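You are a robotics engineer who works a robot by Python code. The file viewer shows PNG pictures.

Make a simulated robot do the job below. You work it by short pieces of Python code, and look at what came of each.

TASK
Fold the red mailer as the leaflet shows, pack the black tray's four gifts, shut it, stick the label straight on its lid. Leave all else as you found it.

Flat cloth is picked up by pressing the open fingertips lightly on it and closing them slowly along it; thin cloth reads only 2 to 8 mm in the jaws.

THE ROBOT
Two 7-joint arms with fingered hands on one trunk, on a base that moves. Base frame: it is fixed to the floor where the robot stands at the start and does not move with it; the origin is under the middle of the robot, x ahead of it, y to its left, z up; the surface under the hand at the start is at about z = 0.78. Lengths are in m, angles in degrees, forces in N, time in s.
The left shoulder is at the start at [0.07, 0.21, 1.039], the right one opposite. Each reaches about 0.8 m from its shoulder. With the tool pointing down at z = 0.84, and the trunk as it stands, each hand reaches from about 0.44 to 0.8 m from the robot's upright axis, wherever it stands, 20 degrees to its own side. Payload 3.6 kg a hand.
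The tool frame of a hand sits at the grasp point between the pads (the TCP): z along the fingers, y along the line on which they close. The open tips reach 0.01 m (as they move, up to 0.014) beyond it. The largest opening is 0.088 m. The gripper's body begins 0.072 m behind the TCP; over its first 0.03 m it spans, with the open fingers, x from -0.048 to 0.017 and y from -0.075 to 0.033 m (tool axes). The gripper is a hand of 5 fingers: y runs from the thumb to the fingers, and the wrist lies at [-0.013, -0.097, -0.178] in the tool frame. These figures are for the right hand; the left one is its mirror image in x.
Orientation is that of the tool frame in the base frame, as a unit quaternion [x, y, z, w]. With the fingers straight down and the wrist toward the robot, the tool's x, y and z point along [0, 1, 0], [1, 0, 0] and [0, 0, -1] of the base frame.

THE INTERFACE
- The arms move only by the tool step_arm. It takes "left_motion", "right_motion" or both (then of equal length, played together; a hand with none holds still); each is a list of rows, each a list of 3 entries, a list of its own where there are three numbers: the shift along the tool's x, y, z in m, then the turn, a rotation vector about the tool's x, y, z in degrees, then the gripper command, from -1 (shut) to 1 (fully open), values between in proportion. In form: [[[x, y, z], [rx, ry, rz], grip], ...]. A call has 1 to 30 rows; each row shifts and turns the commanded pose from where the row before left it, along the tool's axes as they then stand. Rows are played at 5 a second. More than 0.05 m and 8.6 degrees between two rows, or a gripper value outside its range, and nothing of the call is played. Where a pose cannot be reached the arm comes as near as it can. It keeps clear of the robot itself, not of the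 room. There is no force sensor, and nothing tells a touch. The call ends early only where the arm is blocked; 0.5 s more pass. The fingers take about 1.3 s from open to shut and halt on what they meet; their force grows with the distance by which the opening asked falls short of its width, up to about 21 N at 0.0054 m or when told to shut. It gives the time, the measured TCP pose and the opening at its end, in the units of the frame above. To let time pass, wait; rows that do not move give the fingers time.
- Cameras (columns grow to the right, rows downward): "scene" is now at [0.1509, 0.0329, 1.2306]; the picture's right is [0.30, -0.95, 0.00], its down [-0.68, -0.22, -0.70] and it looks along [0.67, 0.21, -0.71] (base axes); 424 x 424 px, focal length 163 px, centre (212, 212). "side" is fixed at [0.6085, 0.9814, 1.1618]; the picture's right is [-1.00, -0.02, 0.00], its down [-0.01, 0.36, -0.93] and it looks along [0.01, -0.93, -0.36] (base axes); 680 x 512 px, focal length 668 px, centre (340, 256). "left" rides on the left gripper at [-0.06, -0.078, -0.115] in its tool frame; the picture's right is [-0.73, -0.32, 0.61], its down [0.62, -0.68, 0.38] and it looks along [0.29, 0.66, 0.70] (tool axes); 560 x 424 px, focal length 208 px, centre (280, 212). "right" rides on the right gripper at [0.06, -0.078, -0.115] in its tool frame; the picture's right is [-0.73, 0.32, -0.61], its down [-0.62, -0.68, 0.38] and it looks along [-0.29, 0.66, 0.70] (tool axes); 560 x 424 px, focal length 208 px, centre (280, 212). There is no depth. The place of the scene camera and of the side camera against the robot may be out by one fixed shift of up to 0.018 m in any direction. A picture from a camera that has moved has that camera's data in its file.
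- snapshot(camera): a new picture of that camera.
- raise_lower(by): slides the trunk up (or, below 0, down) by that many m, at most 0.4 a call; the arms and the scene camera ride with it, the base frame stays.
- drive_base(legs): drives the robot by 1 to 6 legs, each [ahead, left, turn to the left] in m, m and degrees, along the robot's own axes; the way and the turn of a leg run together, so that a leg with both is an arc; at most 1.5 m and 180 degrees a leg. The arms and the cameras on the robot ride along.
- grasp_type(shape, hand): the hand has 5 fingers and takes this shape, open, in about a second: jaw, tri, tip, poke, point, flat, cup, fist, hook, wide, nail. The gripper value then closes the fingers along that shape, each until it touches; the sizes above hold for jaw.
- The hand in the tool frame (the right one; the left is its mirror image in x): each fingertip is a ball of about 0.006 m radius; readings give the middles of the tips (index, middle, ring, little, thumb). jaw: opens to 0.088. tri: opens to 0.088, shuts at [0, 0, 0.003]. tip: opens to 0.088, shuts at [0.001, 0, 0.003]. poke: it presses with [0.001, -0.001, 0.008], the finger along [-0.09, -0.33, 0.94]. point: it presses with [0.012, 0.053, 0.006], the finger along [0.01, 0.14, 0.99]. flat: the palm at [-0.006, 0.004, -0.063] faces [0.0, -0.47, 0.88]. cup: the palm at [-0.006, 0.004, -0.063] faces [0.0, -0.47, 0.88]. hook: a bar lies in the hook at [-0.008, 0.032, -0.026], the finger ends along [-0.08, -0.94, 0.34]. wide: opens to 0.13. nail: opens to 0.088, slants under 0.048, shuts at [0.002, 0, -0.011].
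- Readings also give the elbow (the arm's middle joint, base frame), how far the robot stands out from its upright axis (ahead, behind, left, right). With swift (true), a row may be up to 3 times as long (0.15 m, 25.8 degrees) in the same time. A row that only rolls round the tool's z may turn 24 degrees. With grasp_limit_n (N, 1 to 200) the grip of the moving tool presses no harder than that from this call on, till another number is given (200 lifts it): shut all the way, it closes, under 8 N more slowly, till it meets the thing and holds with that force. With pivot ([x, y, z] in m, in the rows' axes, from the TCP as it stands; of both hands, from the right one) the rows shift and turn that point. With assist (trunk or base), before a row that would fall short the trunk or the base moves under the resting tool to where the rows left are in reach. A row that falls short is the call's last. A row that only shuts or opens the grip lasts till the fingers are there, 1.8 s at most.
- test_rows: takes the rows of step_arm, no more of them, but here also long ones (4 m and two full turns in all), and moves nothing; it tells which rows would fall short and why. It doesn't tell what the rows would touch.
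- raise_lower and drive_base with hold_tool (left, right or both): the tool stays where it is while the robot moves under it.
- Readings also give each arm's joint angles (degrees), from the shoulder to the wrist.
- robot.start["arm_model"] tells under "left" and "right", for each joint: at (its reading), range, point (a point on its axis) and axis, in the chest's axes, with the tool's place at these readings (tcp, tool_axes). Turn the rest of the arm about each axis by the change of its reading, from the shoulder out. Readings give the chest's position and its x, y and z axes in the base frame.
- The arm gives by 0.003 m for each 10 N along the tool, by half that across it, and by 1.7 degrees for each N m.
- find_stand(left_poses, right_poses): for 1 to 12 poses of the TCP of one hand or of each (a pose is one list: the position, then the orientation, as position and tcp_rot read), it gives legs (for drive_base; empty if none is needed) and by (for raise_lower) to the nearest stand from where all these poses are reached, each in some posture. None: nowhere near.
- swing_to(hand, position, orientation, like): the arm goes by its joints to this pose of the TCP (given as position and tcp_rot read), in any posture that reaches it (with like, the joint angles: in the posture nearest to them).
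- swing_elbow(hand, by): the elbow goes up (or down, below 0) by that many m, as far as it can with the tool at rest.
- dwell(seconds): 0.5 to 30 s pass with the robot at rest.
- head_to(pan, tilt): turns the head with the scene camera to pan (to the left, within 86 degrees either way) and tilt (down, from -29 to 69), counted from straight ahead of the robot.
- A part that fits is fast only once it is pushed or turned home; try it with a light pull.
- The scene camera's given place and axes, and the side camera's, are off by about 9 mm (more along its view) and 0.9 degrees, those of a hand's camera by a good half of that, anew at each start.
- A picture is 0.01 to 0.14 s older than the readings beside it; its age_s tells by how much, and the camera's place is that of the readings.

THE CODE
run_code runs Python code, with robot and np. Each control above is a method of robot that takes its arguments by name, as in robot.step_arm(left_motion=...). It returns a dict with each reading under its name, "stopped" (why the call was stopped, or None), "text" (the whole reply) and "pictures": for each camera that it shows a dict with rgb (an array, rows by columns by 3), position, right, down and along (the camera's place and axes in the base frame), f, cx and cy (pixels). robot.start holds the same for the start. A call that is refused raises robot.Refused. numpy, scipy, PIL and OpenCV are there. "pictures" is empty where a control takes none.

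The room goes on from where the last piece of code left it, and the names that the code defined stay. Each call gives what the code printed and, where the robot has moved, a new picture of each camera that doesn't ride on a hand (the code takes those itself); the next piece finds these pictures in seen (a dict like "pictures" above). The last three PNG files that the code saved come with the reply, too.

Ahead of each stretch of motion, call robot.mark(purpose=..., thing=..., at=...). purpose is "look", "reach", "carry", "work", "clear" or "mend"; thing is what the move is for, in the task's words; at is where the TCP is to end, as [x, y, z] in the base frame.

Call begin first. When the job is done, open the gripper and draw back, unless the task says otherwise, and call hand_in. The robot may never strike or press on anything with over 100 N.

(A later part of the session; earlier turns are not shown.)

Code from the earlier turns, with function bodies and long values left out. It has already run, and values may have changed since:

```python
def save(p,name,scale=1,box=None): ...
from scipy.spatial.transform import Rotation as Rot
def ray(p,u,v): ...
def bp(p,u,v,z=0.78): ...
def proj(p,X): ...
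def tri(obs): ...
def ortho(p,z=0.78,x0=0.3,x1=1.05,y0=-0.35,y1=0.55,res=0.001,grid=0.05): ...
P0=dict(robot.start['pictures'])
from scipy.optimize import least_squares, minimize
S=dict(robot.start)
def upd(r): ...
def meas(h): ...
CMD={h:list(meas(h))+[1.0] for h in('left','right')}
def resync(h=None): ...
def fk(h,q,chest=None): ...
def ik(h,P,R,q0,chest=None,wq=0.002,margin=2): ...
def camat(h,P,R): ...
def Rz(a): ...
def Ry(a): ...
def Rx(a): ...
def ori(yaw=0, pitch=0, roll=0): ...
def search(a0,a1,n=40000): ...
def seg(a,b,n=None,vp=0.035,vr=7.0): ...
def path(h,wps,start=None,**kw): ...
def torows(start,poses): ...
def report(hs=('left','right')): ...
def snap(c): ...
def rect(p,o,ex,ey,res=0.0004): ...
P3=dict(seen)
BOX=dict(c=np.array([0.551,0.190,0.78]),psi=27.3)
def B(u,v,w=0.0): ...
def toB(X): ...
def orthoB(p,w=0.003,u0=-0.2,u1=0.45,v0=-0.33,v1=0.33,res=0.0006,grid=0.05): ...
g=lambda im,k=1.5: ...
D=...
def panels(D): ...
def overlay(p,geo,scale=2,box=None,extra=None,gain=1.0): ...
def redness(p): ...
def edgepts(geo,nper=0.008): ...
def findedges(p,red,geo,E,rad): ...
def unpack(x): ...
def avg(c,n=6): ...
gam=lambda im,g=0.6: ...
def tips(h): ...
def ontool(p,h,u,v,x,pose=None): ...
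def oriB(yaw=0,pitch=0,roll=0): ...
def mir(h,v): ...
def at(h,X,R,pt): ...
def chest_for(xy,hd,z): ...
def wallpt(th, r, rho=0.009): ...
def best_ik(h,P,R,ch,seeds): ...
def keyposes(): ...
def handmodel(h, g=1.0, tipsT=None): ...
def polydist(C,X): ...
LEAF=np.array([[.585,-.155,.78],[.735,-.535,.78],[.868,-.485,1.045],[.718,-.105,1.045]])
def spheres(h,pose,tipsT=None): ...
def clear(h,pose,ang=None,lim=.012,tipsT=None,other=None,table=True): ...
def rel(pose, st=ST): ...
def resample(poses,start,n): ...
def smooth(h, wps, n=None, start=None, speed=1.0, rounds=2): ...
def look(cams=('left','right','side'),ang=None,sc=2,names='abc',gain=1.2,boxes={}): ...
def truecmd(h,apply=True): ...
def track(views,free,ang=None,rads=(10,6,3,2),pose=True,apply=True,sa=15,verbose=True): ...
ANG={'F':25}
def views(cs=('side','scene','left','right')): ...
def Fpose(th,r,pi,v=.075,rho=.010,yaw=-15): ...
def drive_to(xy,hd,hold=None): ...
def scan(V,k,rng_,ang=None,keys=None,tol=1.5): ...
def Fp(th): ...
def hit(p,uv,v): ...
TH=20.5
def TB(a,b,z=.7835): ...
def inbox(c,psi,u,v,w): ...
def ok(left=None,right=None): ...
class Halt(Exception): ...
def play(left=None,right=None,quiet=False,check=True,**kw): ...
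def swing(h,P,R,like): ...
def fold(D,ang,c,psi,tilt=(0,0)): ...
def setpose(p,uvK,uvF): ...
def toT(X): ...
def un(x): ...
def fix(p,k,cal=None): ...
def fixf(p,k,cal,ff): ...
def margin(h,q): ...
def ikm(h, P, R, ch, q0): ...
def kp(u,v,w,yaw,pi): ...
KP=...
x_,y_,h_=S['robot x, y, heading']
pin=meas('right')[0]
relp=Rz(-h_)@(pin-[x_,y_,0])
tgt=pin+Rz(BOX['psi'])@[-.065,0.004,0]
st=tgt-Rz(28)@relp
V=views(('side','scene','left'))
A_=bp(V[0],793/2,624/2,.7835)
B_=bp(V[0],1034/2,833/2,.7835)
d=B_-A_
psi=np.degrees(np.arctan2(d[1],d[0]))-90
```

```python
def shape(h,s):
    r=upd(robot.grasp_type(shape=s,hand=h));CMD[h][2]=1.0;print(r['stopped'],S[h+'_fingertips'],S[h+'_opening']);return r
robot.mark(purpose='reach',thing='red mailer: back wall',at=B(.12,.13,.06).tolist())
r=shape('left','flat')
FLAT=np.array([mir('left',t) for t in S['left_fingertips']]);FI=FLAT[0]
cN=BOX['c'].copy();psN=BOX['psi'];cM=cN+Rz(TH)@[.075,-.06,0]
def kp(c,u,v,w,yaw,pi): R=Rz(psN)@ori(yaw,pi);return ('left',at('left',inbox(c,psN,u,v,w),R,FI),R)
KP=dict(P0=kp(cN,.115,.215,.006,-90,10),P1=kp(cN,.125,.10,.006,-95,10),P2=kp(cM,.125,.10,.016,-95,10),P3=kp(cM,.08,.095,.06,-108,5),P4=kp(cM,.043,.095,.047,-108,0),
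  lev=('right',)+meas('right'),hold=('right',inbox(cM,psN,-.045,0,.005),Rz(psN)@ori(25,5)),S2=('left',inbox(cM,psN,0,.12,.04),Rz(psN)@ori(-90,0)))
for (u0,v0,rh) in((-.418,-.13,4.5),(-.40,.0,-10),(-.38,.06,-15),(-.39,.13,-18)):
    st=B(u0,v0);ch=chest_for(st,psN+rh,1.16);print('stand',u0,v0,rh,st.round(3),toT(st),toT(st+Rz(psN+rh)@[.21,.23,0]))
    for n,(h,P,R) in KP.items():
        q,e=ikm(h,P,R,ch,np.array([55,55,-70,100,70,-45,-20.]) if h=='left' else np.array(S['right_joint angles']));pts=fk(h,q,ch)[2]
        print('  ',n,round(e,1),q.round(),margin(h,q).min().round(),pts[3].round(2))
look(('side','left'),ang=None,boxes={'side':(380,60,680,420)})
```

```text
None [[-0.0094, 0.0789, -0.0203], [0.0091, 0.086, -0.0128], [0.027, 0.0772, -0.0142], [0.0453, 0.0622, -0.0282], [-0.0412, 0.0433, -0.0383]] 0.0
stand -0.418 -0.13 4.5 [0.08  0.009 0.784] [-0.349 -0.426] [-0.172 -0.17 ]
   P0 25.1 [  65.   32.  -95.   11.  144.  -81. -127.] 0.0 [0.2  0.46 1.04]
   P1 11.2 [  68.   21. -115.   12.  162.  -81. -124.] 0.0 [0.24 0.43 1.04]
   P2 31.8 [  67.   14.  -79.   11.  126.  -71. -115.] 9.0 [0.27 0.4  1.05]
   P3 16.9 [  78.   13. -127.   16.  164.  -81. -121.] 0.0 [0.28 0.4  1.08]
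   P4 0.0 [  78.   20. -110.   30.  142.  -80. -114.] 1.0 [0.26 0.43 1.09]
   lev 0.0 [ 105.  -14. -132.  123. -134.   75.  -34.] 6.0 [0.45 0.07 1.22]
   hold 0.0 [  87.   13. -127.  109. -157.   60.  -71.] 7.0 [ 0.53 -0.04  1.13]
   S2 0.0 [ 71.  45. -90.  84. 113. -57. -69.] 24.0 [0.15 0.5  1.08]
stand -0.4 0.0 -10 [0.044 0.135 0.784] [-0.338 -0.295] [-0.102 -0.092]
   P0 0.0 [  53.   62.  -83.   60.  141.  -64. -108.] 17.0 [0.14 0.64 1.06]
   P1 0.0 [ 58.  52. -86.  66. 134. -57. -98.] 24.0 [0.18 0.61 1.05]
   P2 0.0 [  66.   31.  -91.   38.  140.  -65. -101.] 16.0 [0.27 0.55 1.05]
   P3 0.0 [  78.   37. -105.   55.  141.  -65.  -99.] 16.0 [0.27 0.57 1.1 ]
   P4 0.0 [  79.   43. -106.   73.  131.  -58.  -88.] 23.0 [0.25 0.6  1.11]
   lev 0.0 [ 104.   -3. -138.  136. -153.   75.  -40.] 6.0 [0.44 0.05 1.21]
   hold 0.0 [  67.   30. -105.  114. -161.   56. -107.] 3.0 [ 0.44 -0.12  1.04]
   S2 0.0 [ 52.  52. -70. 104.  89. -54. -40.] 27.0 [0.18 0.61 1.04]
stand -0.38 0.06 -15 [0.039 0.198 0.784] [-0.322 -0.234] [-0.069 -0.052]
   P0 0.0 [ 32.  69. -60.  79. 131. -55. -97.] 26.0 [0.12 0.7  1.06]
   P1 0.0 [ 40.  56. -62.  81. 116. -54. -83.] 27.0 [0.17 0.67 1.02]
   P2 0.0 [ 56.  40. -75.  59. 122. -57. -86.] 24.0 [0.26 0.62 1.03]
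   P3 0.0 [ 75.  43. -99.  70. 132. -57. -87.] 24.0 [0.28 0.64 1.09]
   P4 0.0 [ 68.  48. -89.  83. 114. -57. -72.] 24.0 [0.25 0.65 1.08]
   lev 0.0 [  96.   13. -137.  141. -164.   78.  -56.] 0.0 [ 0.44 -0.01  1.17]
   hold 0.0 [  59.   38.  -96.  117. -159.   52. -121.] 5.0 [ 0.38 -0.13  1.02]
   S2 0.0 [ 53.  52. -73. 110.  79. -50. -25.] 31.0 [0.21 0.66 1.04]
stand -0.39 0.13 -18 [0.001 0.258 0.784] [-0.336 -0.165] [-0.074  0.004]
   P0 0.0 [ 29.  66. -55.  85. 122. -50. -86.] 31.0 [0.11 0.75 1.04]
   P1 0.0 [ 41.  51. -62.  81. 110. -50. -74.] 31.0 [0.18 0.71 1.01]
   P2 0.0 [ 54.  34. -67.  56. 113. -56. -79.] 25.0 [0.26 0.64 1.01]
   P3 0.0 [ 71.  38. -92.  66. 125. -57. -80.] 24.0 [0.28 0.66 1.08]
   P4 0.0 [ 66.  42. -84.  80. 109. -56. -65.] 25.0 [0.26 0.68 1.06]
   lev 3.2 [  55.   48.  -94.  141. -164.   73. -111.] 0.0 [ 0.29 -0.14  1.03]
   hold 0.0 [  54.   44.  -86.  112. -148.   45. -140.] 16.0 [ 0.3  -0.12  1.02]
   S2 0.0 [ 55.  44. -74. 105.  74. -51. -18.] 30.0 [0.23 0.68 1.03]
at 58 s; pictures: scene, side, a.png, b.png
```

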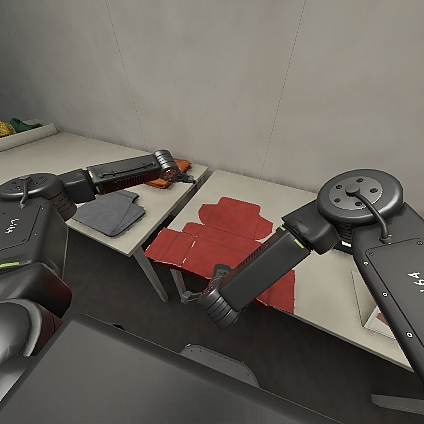

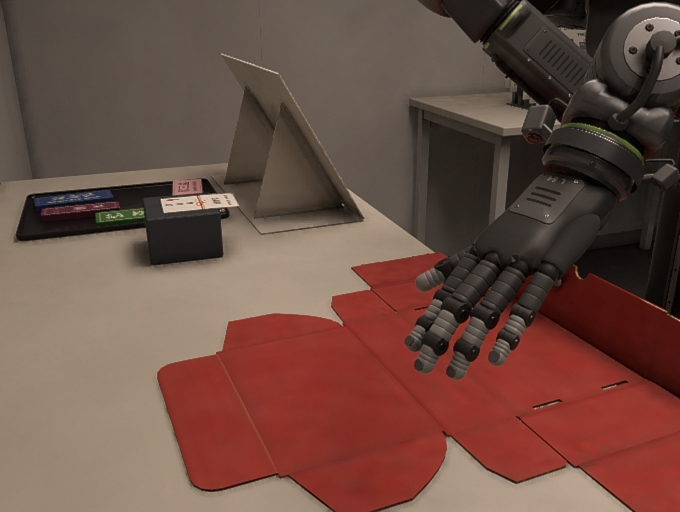

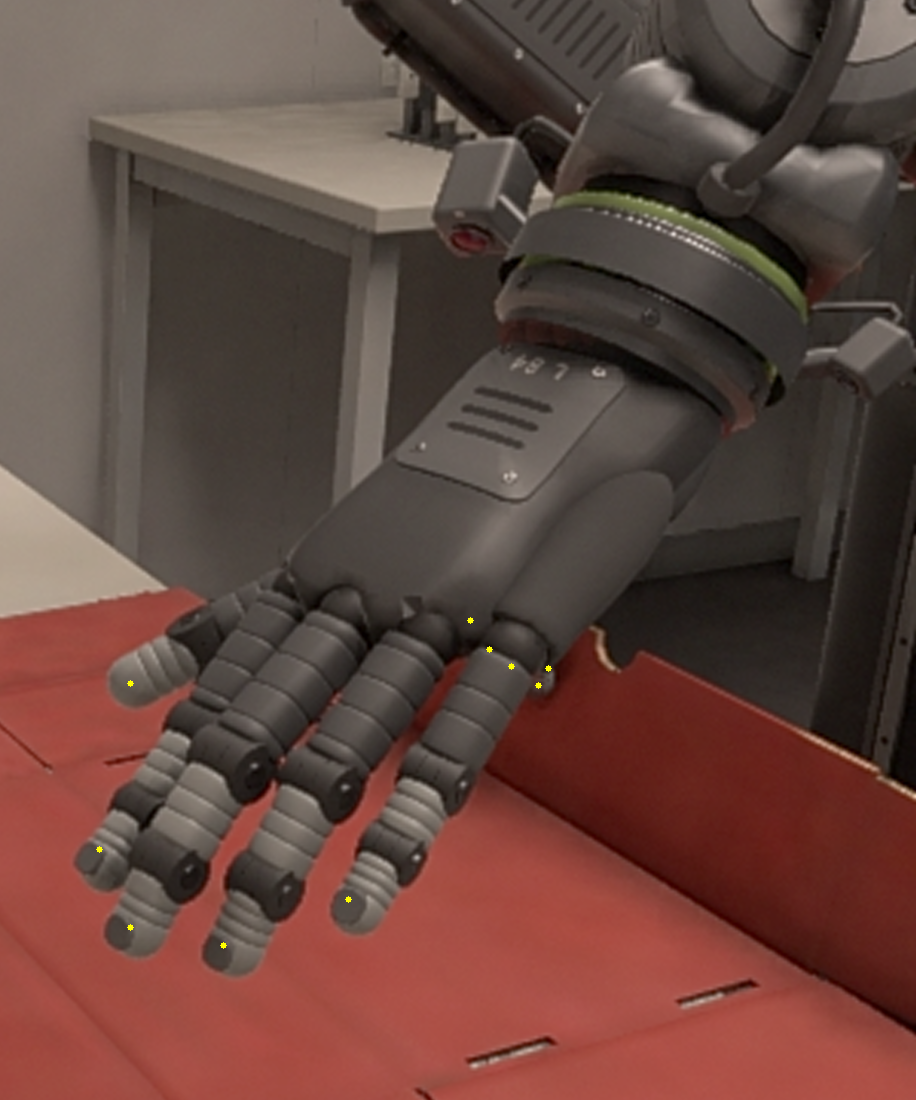

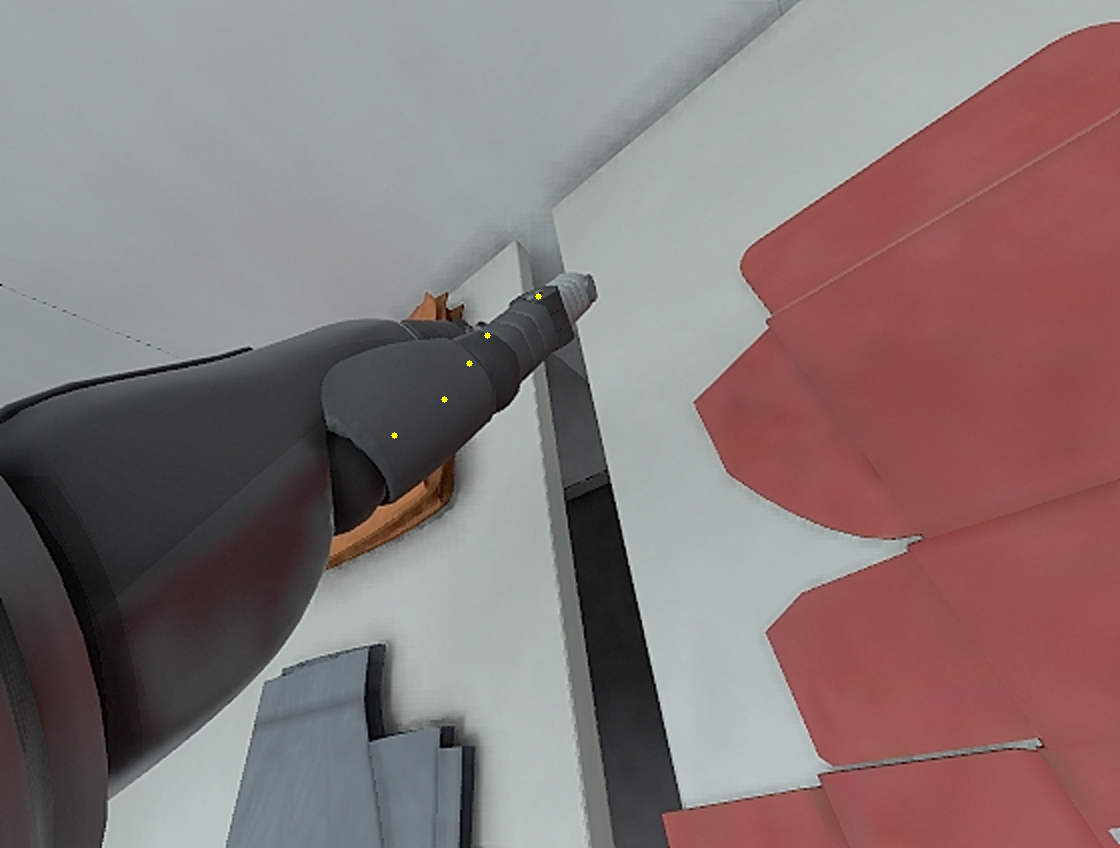

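```python
SHAPE={'left':'flat','right':'jaw'}
_hm=handmodel
def handmodel(h,g=1.0,tipsT=None):
    if SHAPE[h]!='flat': return _hm(h,g,tipsT)
    C,r,n=_hm(h,1.0,[mir(h,t) for t in FLAT]);k=[i for i,x in enumerate(n) if x not in('th','tht')]
    tb=np.array([.005,-.016,-.080]);ss=np.linspace(0,1,10)
    return np.r_[C[k],[mir(h,tb*(1-s)+FLAT[4]*s) for s in ss]],np.r_[r[k],np.interp(ss,[0,.45,1],[.014,.010,.007])],[n[i] for i in k]+['th']*8+['tht']*2
def forced(pose,h='left',side=1):
    C,r,n=spheres(h,pose);X=np.array([toB(c) for c in C]);du=X[:,0]-D['b'];w=X[:,2];v=side*X[:,1];rr=np.hypot(du,w)
    th=np.degrees(np.arctan2(w,du)+np.arcsin(np.clip((r+.0025)/rr,0,1)));m=(v<.124)&(rr<.24)
    if not m.any(): return 'none',round(float((w-r).min()*1000))
    i=np.where(m)[0][th[m].argmax()];t=np.radians(th[i]);pen=-(du*np.sin(t)-w*np.cos(t))+r+.0025;rad=du*np.cos(t)+w*np.sin(t)
    e=(v>.128)&(rad<.078)&(rad>0)&(np.hypot(v-.124,np.maximum(pen,0))<.083)
    ea=np.degrees(np.arctan2(pen[e],v[e]-.124)).max() if e.any() else None
    return 'K %.0f by %s r=%.3f v=%.3f'%(th[i],n[i],rr[i],v[i]),'ear',None if ea is None else round(float(ea)),'low %.0f'%((w-r).min()*1000+2.5)
def flatpose(pt,u,v,w,yaw,pi,roll=0):
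    R=oriB(yaw,pi);f=R@np.array([0,.69,.73]);R=Rot.from_rotvec(f*np.radians(roll)).as_matrix()@R
    return (at('left',B(u,v,w),R,FLAT[pt]),R,1.0)
def Kp(th):
    r=np.interp(th,[45,80],[.05,.063]);o,w=wallpt(th,r,.0095)
    return flatpose(4,D['b']+o,np.interp(th,[45,70],[.112,.103]),w,np.interp(th,[45,100],[-93,-98]),np.interp(th,[45,90,140],[19,12,5]))
for p in(flatpose(1,.15,.215,.0055,-90,20),flatpose(1,.15,.11,.0055,-90,20),flatpose(1,.152,.09,.012,-90,20),flatpose(1,.16,.075,.02,-92,20)):print(forced(p))
for th in(45,60,80,100,120,138):print(th,forced(Kp(th)))
for hp in((B(-.04,.0,.007),oriB(20,8),-.1),(B(-.04,.01,.007),oriB(35,10),-.1),(B(-.045,.02,.007),oriB(25,15),-.5)):
    print([clear('right',hp,{'F':80,'K':k},.006,table=False,other=Kp(k)) for k in(100,125,138)])
KP=dict(P0=('left',)+flatpose(1,.15,.215,.0055,-90,20)[:2],P1=('left',)+flatpose(1,.15,.11,.0055,-90,20)[:2],lev=('right',meas('right')[0],Rz(-6)@meas('right')[1]))
dM=Rz(TH)@[.075,-.05,0]
for th in(45,90,138):KP['K%d'%th]=('left',Kp(th)[0]+dM,Kp(th)[1])
KP['push']=('right',meas('right')[0]+dM,KP['lev'][2]);KP['hold']=('right',B(-.04,.01,.007)+dM,oriB(35,10))
for (u0,v0,rh) in((-.40,.0,-10),(-.40,.04,-14),(-.41,.08,-18)):
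    st=B(u0,v0);ch=chest_for(st,psN+rh,1.16);print('stand',u0,v0,rh,st.round(3),toT(st))
    for n,(h,P,R) in KP.items():
        q,e=ikm(h,P,R,ch,np.array([55,55,-70,100,70,-45,-20.]) if h=='left' else np.array(S['right_joint angles']));pts=fk(h,q,ch)[2]
        print('  ',n,round(e,1),q.round(),margin(h,q).min().round(),pts[3].round(2))
```

```text
('none', -3)
('K 27 by it r=0.052 v=0.122', 'ear', 59, 'low -0')
('K 50 by i r=0.071 v=0.123', 'ear', 28, 'low 6')
('K 49 by i r=0.083 v=0.109', 'ear', 29, 'low 14')
45 ('K 45 by tht r=0.051 v=0.112', 'ear', -10, 'low 13')
60 ('K 60 by tht r=0.056 v=0.107', 'ear', -35, 'low 26')
80 ('K 80 by tht r=0.064 v=0.103', 'ear', -64, 'low 41')
100 ('K 100 by tht r=0.064 v=0.103', 'ear', -57, 'low 42')
120 ('K 120 by tht r=0.064 v=0.103', 'ear', -51, 'low 36')
138 ('K 138 by tht r=0.064 v=0.103', 'ear', -46, 'low 24')
[['base~tht -6'], ['base~tht -6'], ['base~tht -6', 'lid~wrist -9', 'T~wrist -21']]
[['base~tht -7'], ['base~tht -7'], ['base~tht -7', 'lid~wrist -14', 'T~wrist -26']]
[['base~tht -7', 'F~palm -2'], ['base~tht -7', 'F~palm -2'], ['base~tht -7', 'F~palm -2', 'lid~palm -1', 'T~wrist 1']]
stand -0.4 0.0 -10 [0.044 0.135 0.784] [-0.338 -0.295]
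   P0 0.0 [  48.   51.  -70.   37.  143.  -80. -118.] 1.0 [0.17 0.61 1.02]
   P1 0.0 [  47.   51.  -71.   59.  140.  -62. -106.] 19.0 [0.17 0.61 1.02]
   lev 0.0 [ 106.   -7. -137.  135. -148.   77.  -33.] 4.0 [0.43 0.07 1.22]
   K45 7.5 [  63.   18.  -77.   11.  139.  -74. -112.] 7.0 [0.31 0.48 1.03]
   K90 0.0 [ 69.  33. -92.  46. 140. -63. -96.] 18.0 [0.27 0.55 1.06]
   K138 0.0 [ 64.  43. -84.  69. 120. -57. -80.] 24.0 [0.23 0.59 1.06]
   push 0.0 [  97.   19. -132.  129. -155.   70.  -60.] 9.0 [ 0.47 -0.06  1.18]
   hold 0.0 [  38.   30.  -72.  112. -160.   54. -145.] 4.0 [ 0.36 -0.14  0.94]
stand -0.4 0.04 -14 [0.028 0.172 0.784] [-0.341 -0.255]
   P0 0.0 [  39.   58.  -63.   52.  143.  -71. -113.] 10.0 [0.14 0.65 1.03]
   P1 0.0 [  39.   54.  -63.   67.  136.  -57. -101.] 24.0 [0.16 0.64 1.01]
   lev 0.0 [ 105.   -1. -139.  137. -154.   75.  -39.] 6.0 [0.42 0.05 1.22]
   K45 0.9 [  62.   19.  -76.   12.  140.  -74. -110.] 7.0 [0.31 0.51 1.03]
   K90 0.0 [ 68.  37. -91.  53. 138. -58. -92.] 23.0 [0.27 0.59 1.06]
   K138 0.0 [ 58.  44. -75.  73. 112. -56. -73.] 25.0 [0.23 0.61 1.04]
   push 0.0 [  93.   27. -127.  128. -157.   67.  -72.] 7.0 [ 0.43 -0.09  1.16]
   hold 0.0 [  42.   32.  -76.  111. -154.   49. -148.] 10.0 [ 0.34 -0.13  0.96]
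stand -0.41 0.08 -18 [0.003 0.205 0.784] [-0.353 -0.216]
   P0 0.0 [  33.   61.  -57.   59.  142.  -66. -109.] 15.0 [0.13 0.68 1.03]
   P1 0.0 [ 34.  54. -55.  70. 131. -54. -96.] 27.0 [0.15 0.67 1.01]
   lev 0.0 [  96.   16. -134.  136. -160.   73.  -59.] 4.0 [ 0.4  -0.03  1.17]
   K45 0.2 [  61.   21.  -75.   15.  140.  -70. -107.] 11.0 [0.3  0.53 1.02]
   K90 0.0 [ 64.  37. -82.  54. 131. -57. -87.] 24.0 [0.27 0.6  1.05]
   K138 0.0 [ 55.  43. -70.  73. 107. -56. -68.] 25.0 [0.23 0.63 1.03]
   push 0.0 [  90.   32. -123.  125. -156.   60.  -83.] 8.0 [ 0.38 -0.11  1.14]
   hold 0.0 [  53.   34.  -86.  106. -147.   40. -148.] 17.0 [ 0.32 -0.12  1.  ]
at 58 s; pictures: none, as the robot has not moved
```

```python
for um in(.15,.165,.18):
    print(um,[forced(flatpose(1,um,v,w,-90,22)) for v,w in((.14,.006),(.115,.006),(.095,.012),(.08,.018))])
st=B(-.395,.05);print(st)
robot.mark(purpose='reach',thing='red mailer: back wall',at=B(.15,.3,.03).tolist())
r=drive_to(st[:2],BOX['psi']-15,'right')
V=views(('side','scene','left'));track(V,[],rads=(10,6,3,2));print(toT(BOX['c']),toT(meas('right')[0]),toB(meas('right')[0]),toB(meas('left')[0]))
look(('scene',),ang=ANG,sc=3)
```

```text
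0.15 [('none', -2), ('K 20 by mt r=0.070 v=0.122', 'ear', 64, 'low 0'), ('K 45 by i r=0.063 v=0.118', 'ear', 50, 'low 6'), ('K 54 by i r=0.073 v=0.115', 'ear', 63, 'low 12')]
0.165 [('none', -2), ('K 16 by mt r=0.085 v=0.122', 'ear', 62, 'low 0'), ('K 37 by i r=0.075 v=0.118', 'ear', 15, 'low 6'), ('K 45 by i r=0.084 v=0.115', 'ear', 38, 'low 12')]
0.18 [('none', -2), ('K 14 by mt r=0.099 v=0.122', 'ear', 16, 'low 0'), ('K 31 by i r=0.089 v=0.118', 'ear', 5, 'low 6'), ('K 39 by i r=0.096 v=0.115', 'ear', -4, 'low 12')]
[0.02876196 0.18307488 0.7835    ]
None [0.0277, 0.1814, 8.6] [0.032, 0.1807, 1.159]
left pos [0.5969 0.5698 0.9327] err mm [-0.1 -1.  -0.4] deg [0. 0. 0.] open 0.0807 q [ 84.  55. -90.  90.  58. -60.  52.]
right pos [0.3451 0.2255 0.8338] err mm [-0.5  1.3  0.1] deg [0. 0. 0.] open 0.0 q [ 105.    2. -142.  139. -161.   72.  -43.]
fit [0.411  0.2947] 24.3 {} [128, 135, 54] res 0.17
[ 0.061 -0.274] [-0.025 -0.316] [-0.08849883 -0.03598356  0.0503    ] [0.28258994 0.17434679 0.1492    ]
at 63 s; pictures: scene, side, a.png
```

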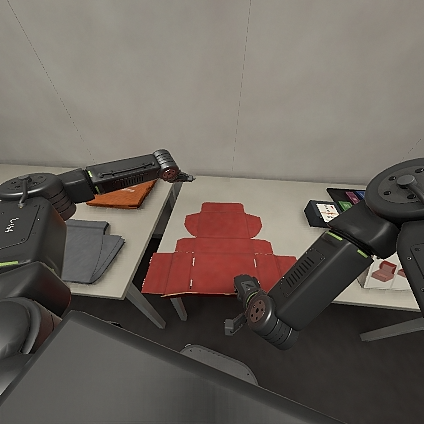

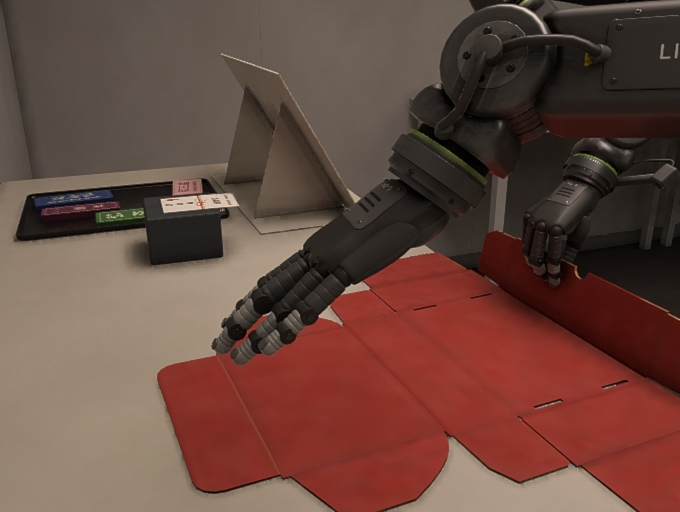

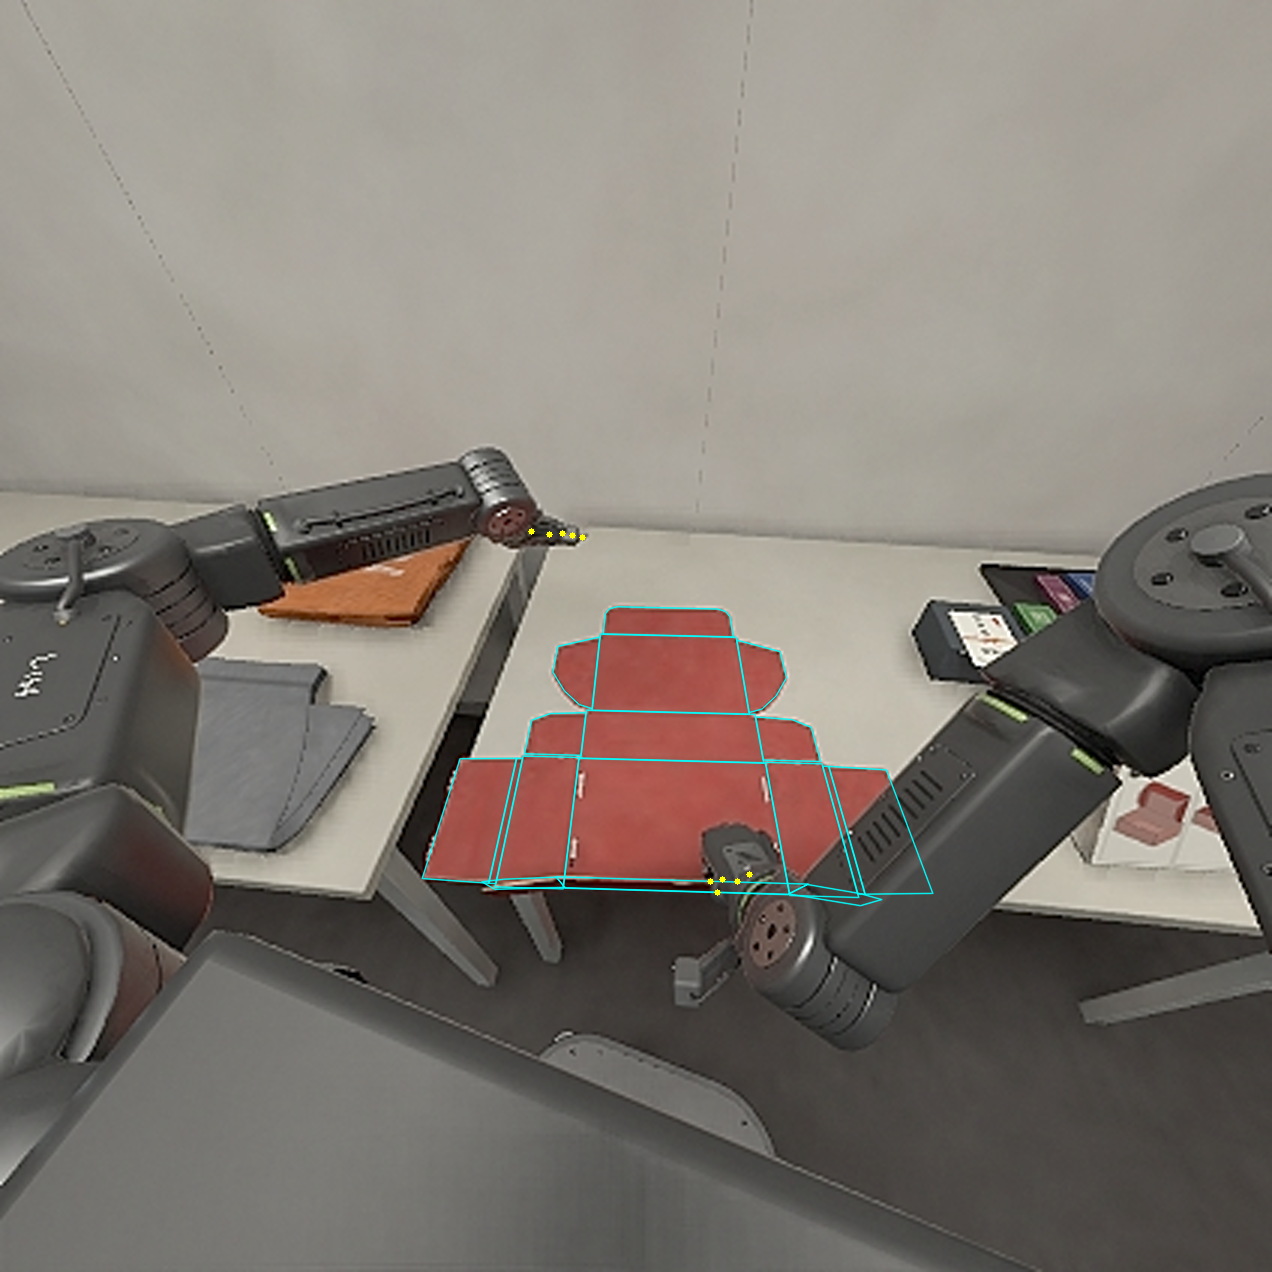

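```python
sN=V[1];sO=fix(P3['scene'],'scene');lN=fix(snap('left'),'left')
sM=fix(P0['scene'],'scene')
print(tri([(sN,372/3,891/3),(sO,68.5,287.5),(sM,45,271)]))
save(overlay(sN,None,7,(40,170,190,310)),'a.png');save(overlay(sO,None,7,(0,160,150,300)),'b.png')
PRE=flatpose(1,.172,.228,.012,-88,18)
wL=[(flatpose(1,.24,.24,.10,-45,8)[0],oriB(-45,8)),flatpose(1,.18,.25,.05,-82,16),PRE]
pL=smooth('left',wL,speed=.9);print(len(pL),ok(pL+[flatpose(1,.172,.12,.007,-90,20),flatpose(1,.172,.085,.018,-90,20)]))
print([clear('left',p,ANG,.01) for p in pL])
```

```text
(array([0.19191413, 0.57457575, 0.76343206]), [array([0.2, 0. ]), array([ 0.1, -0.7]), array([-0.4,  0.8])])
12 OK
[[], [], [], [], [], [], [], [], [], [], [], ['table~rt 9']]
at 63 s; pictures: scene, side, a.png, b.png
```

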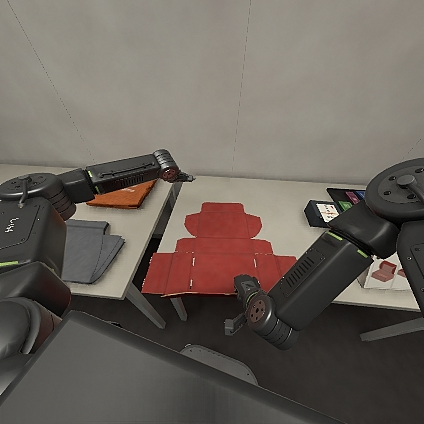

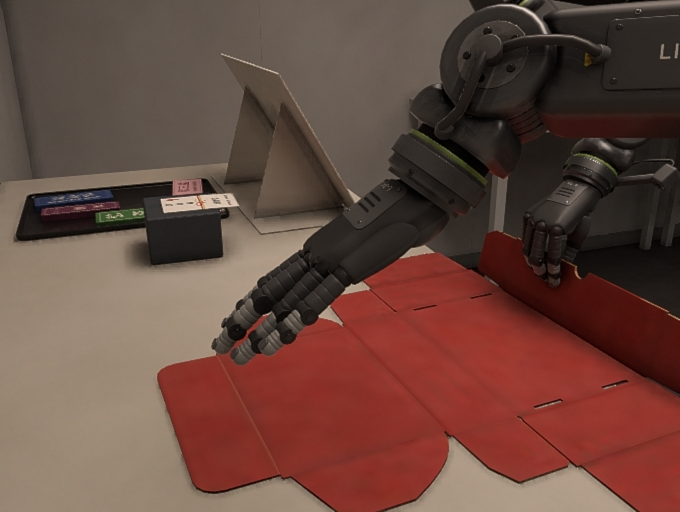

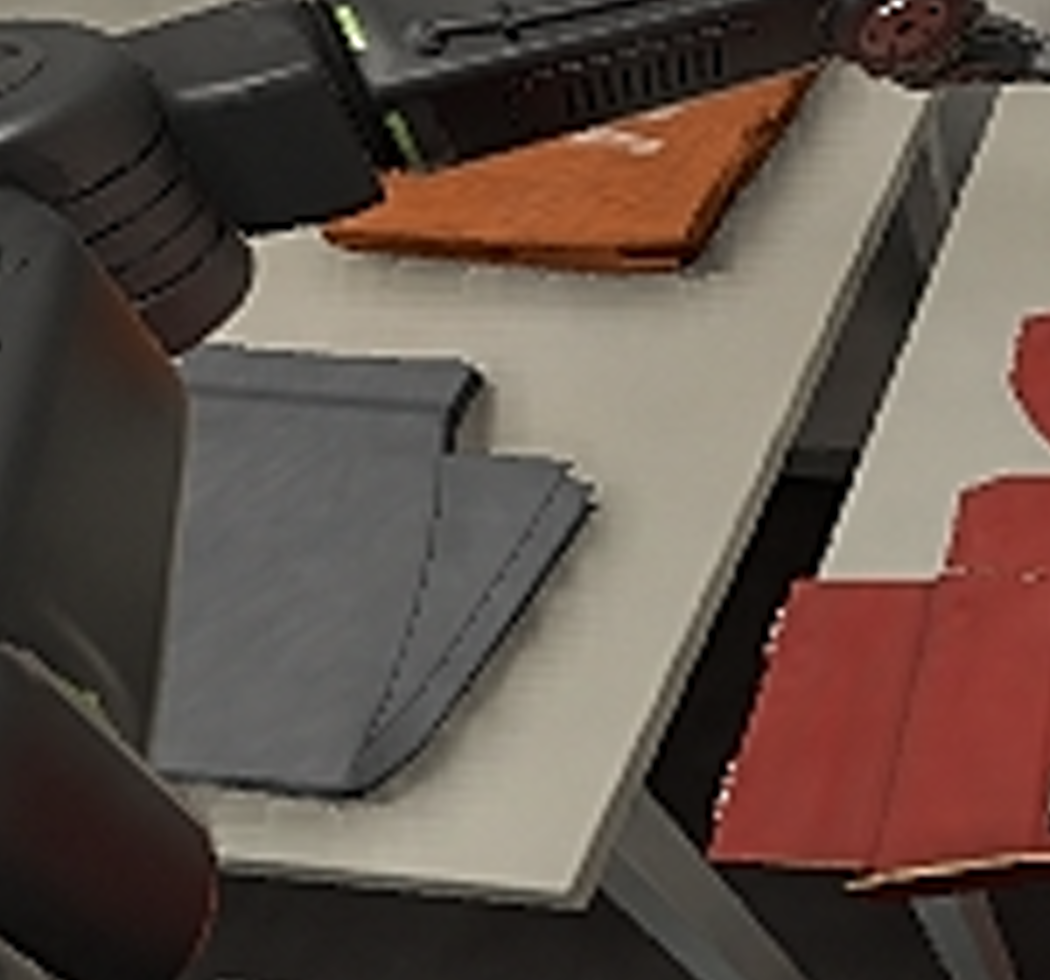

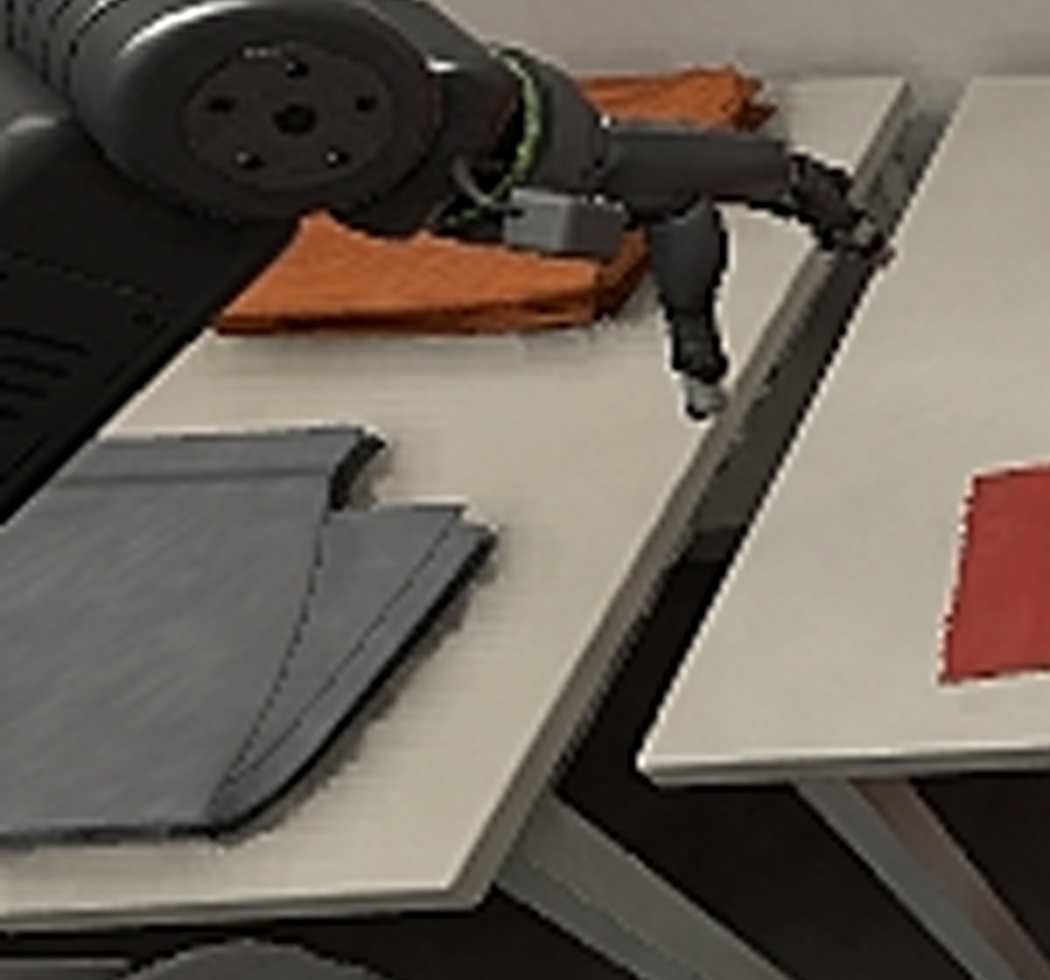

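```python
G0=(CMD['right'][0].copy(),CMD['right'][1].copy(),-1.0)
def lev(t): # pinch pose for a tilt of t degrees about the table's edge
    a,w=-.025,.053;t_=np.radians(t);da=a*np.cos(t_)-w*np.sin(t_)-a;dw=w*np.cos(t_)+a*np.sin(t_)-w
    return (G0[0]+Rz(TH)@[da,0,dw-.002*min(t/5,1)],G0[1],-1.0)
pR=[G0]*6+[lev(t) for t in(2,5,8,11,13,15)]
robot.mark(purpose='work',thing='red mailer: lever the back wall off the table',at=PRE[0].tolist())
r=play(pL,pR,grasp_limit_n=18);print(S['right_fingertips'])
look(('left','side','scene'),ang=None,boxes={'scene':(100,170,330,330)})
```

```text
left pos [0.4341 0.6385 0.7568] err mm [ 2.7 -0.5  0. ] deg [-0.3 -0.1 -0. ] open 0.0807 q [  47.   63.  -77.   56.  151.  -66. -113.]
right pos [0.3321 0.2215 0.8255] err mm [-1.5  1.8  2.1] deg [-0.  -0.3 -0. ] open 0.0 q [  96.    9. -137.  140. -164.   78.  -53.]
[[0.0051, 0.0017, 0.0037], [-0.0087, 0.0009, 0.0012], [-0.023, -0.0011, -0.0007], [-0.0355, -0.0014, -0.0103], [0.0018, -0.0092, 0.0016]]
at 67 s; pictures: scene, side, a.png, b.png, c.png
```

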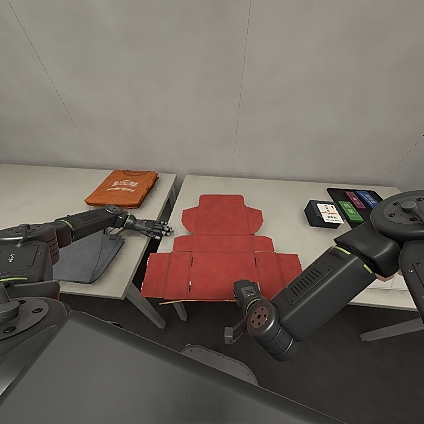

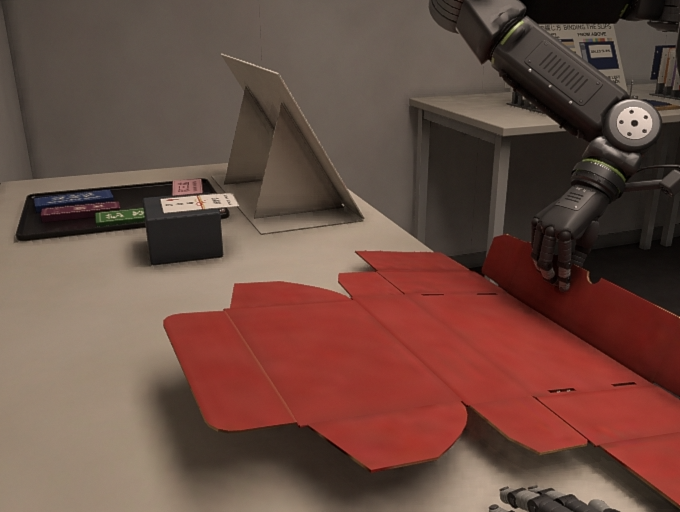

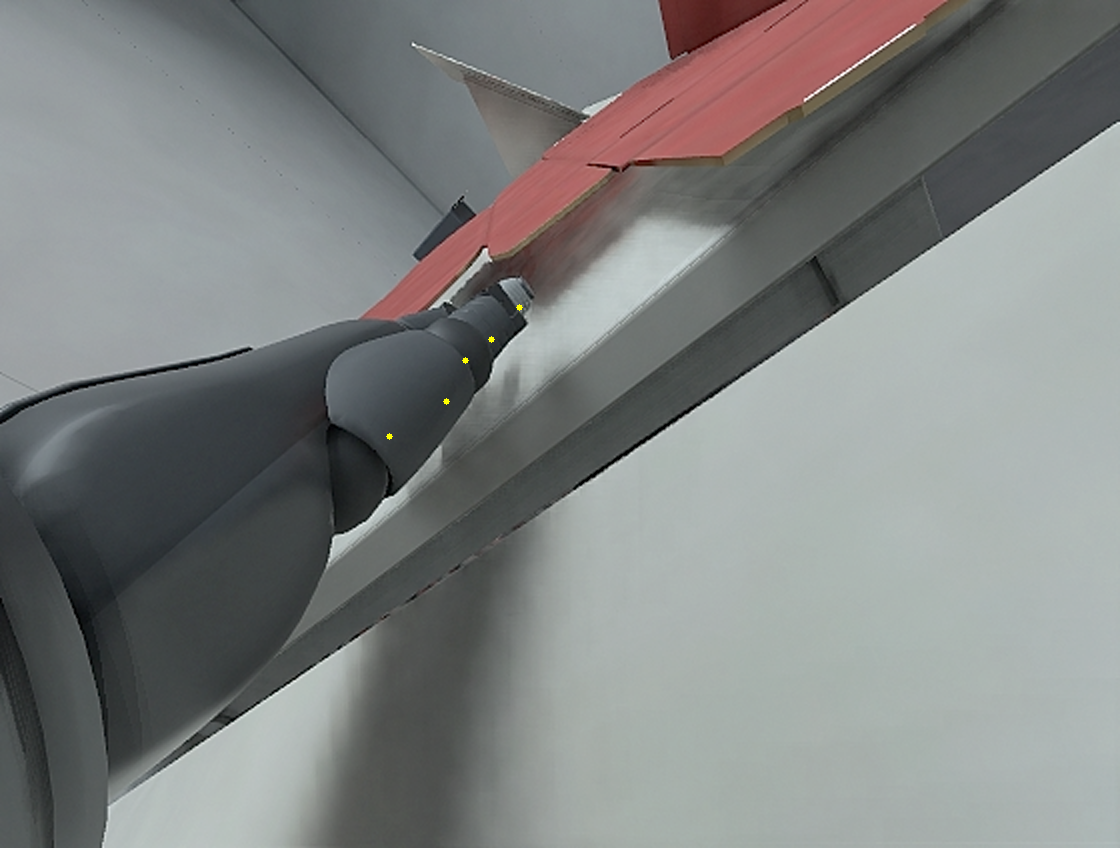

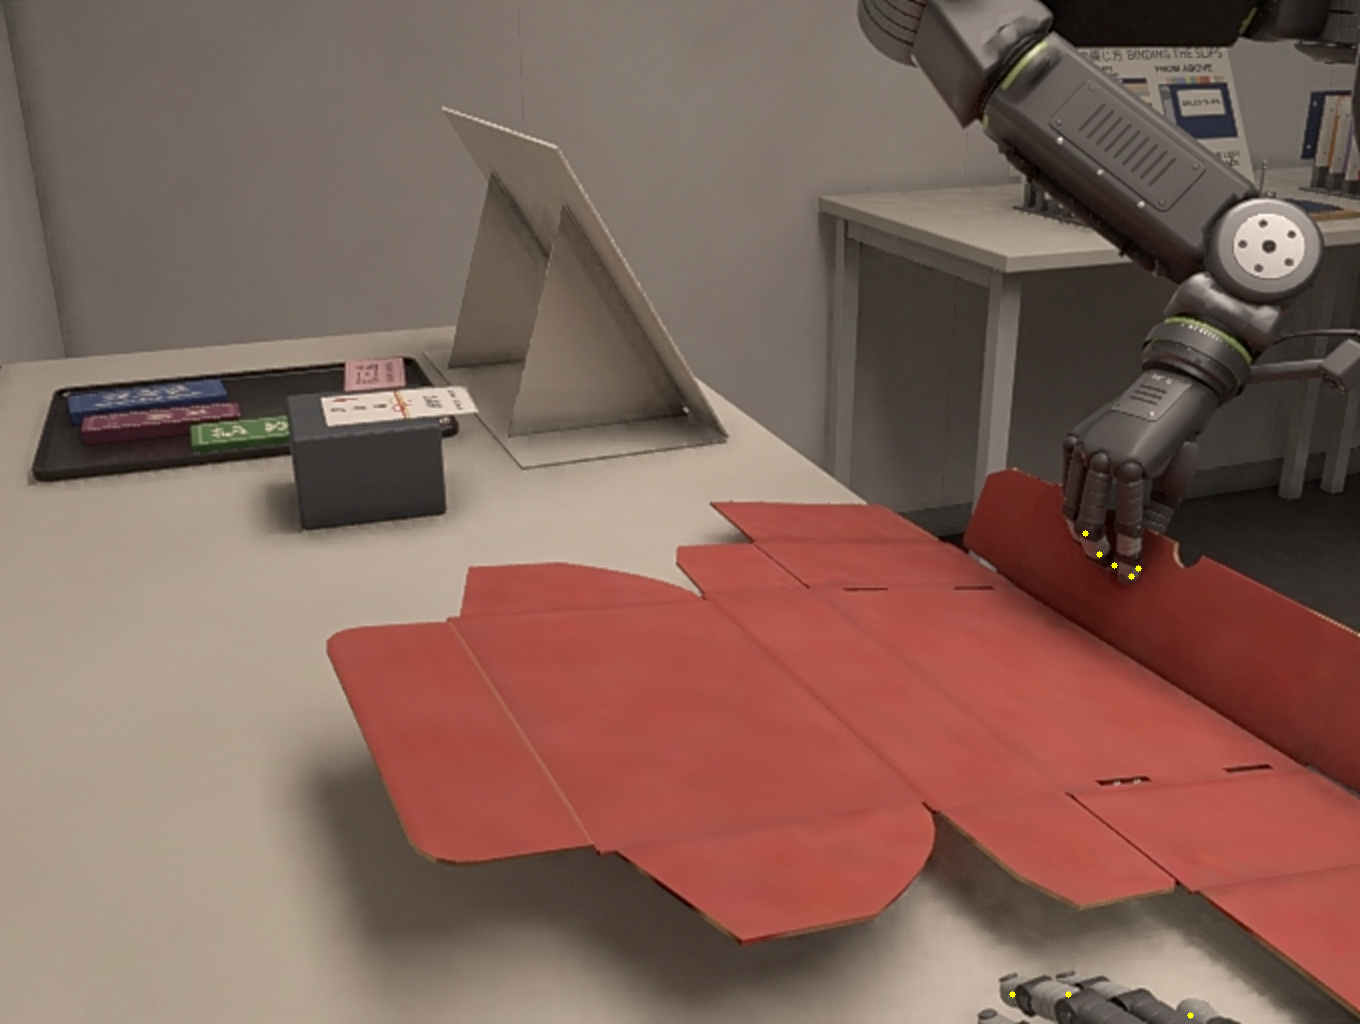

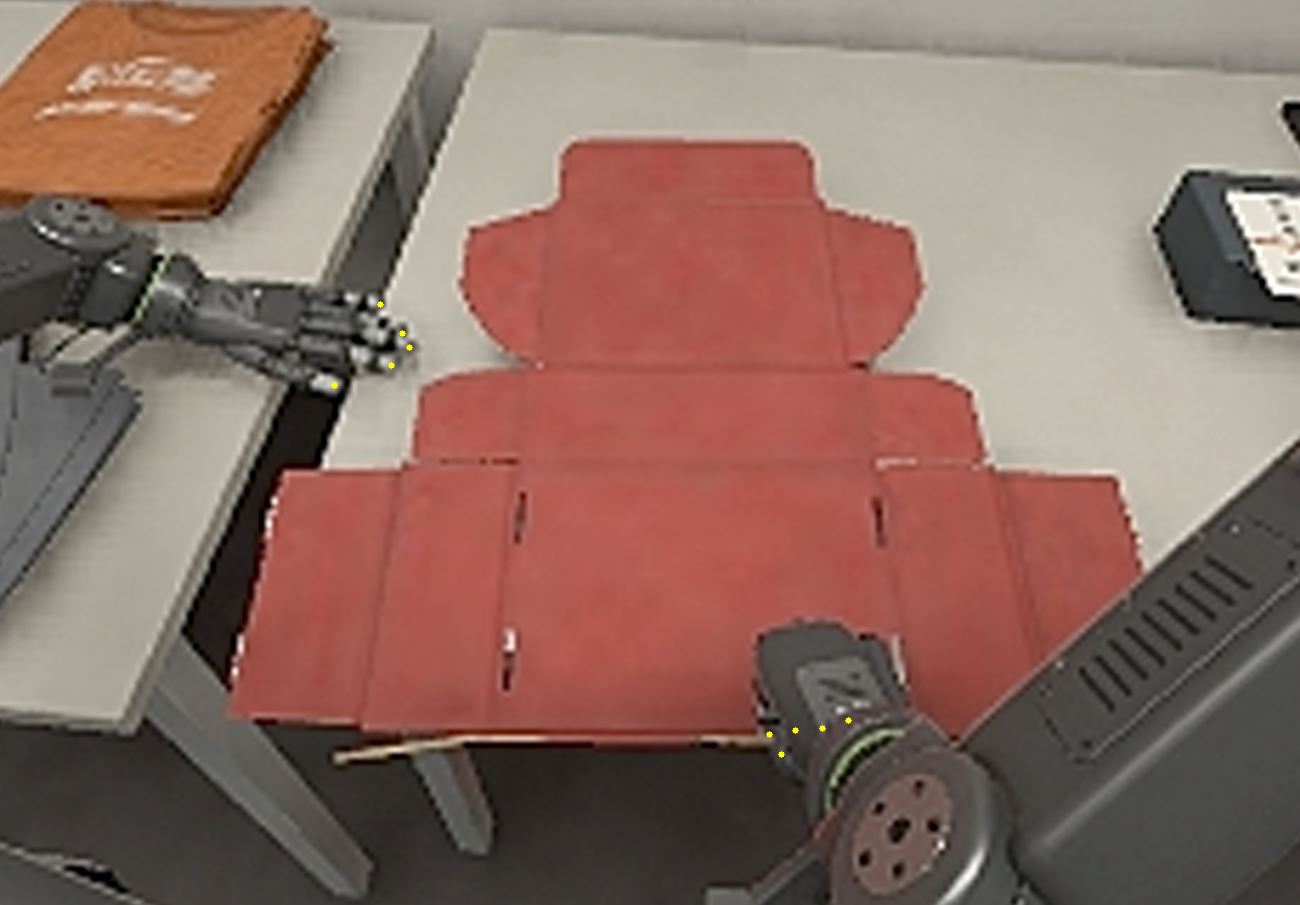

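```python
def track6(views,free,tilt0,z0,rads=(10,6,3,2),sa=10):
    ang=dict(ANG);reds=[redness(p) for p in views]
    x0=np.r_[BOX['c'][:2],z0,BOX['psi'],tilt0,[ang.get(k,0) for k in free]];sg=np.r_[.01,.01,.01,3,3,5,[sa]*len(free)];x=x0.copy()
    def G(x):
        a=dict(ang);a.update(zip(free,x[6:]));return fold(D,a,x[:3],x[3],x[4:6])[0]
    for rad in rads:
        geo=G(x);E=edgepts(geo);OB=[findedges(p,r_,geo,E,rad) for p,r_ in zip(views,reds)]
        def f(x):
            geo=G(x);r=[(x-x0)/sg]
            for p,obs in zip(views,OB):
                if obs:
                    Q=np.array([geo[n][0][i]*(1-s)+geo[n][0][(i+1)%len(geo[n][0])]*s for n,i,s,_,_ in obs])
                    r.append(((proj(p,Q)-np.array([o[3] for o in obs]))*np.array([o[4] for o in obs])).sum(1)/0.7)
            return np.concatenate(r)
        s=least_squares(f,x,loss='cauchy',x_scale=sg,max_nfev=20);x=s.x
    print(x[:3].round(4),x[3:].round(1),[len(o) for o in OB],round(np.median(np.abs(s.fun[len(x):]))*.7,2));return x,G(x)
V=views(('side','scene','left'));ANG.update(K=-4,lid=-2)
x6,g6=track6(V,['K','lid','T','Sl','Sr'],(0,-11),.795,rads=(14,9,5,3,2))
for k in('eKl','Dl','Il'):print(k,np.array([toB(X) for X in g6[k][0]]).round(3).tolist())
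save(overlay(V[0],g6,2,(140,200,680,512),gain=1.4),'a.png')
```

```text
[0.4021 0.2945 0.7913] [ 25.1  -1.  -10.2  -0.4  -2.4  -0.    1.9   0.4] [156, 151, 73] 0.31
eKl [[0.075, 0.128, 0.021], [0.074, 0.205, 0.019], [0.128, 0.206, 0.029], [0.14, 0.181, 0.031], [0.144, 0.129, 0.033]]
Dl [[0.152, 0.121, 0.034], [0.158, 0.141, 0.035], [0.183, 0.167, 0.037], [0.219, 0.19, 0.042], [0.274, 0.191, 0.049], [0.299, 0.124, 0.053]]
Il [[-0.089, 0.211, -0.007], [-0.088, 0.287, -0.006], [-0.074, 0.287, -0.003], [-0.035, 0.288, 0.004], [0.008, 0.289, 0.012], [0.048, 0.289, 0.019], [0.062, 0.29, 0.021], [0.066, 0.214, 0.021]]
at 67 s; pictures: a.png
```

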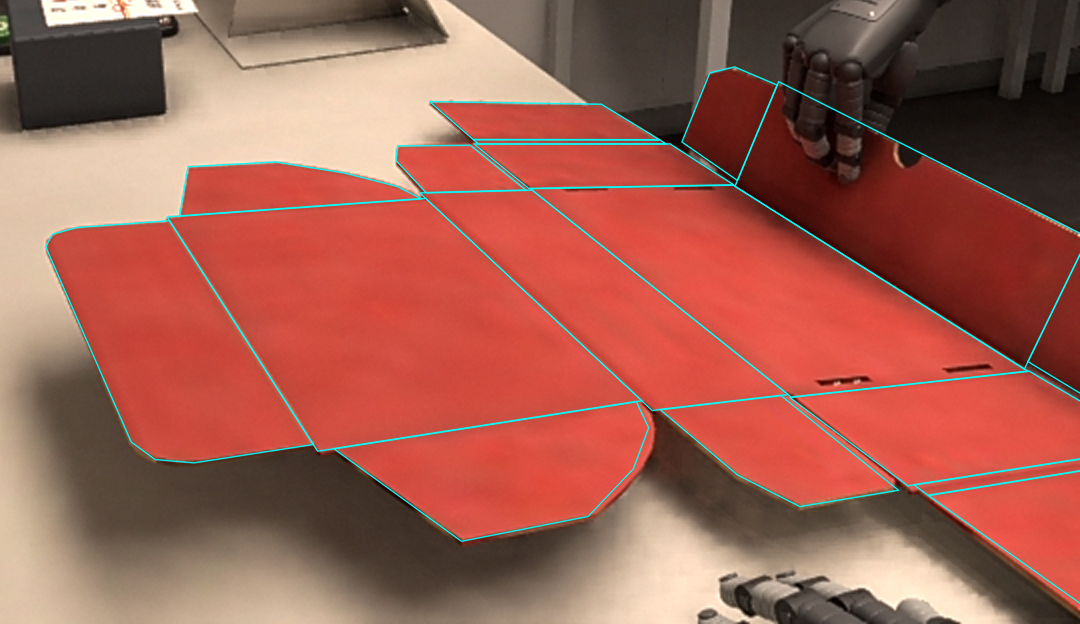

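```python
BOX['c']=np.array([.4025,.2945,.7835]);BOX['psi']=25.1
IN=flatpose(1,.166,.098,.0085,-90,20)
pL=path('left',[flatpose(1,.168,.205,.0075,-89,20)+(2,),flatpose(1,.166,.13,.0075,-90,20)+(4,),IN+(2,)])
robot.mark(purpose='reach',thing='red mailer: back wall',at=IN[0].tolist())
r=play(pL,[tuple(CMD['right'])]);print(S['left_fingertips'])
look(('left','side','scene'),ang=None,boxes={'scene':(100,170,330,330),'side':(140,200,680,512)})
```

```text
left pos [0.4711 0.5203 0.7508] err mm [0.5 1.3 0.2] deg [-0.2 -0.2 -0.1] open 0.0 q [  41.   57.  -68.   72.  140.  -51. -100.]
right pos [0.3338 0.2215 0.8252] err mm [0.2 1.8 1.8] deg [-0.1 -0.1  0.1] open 0.0 q [  96.    9. -138.  140. -164.   78.  -53.]
[[-0.0097, 0.0816, -0.0208], [0.0084, 0.0896, -0.0159], [0.0263, 0.0788, -0.0167], [0.0471, 0.0638, -0.031], [-0.0341, 0.0475, -0.0401]]
at 69 s; pictures: scene, side, a.png, b.png, c.png
```

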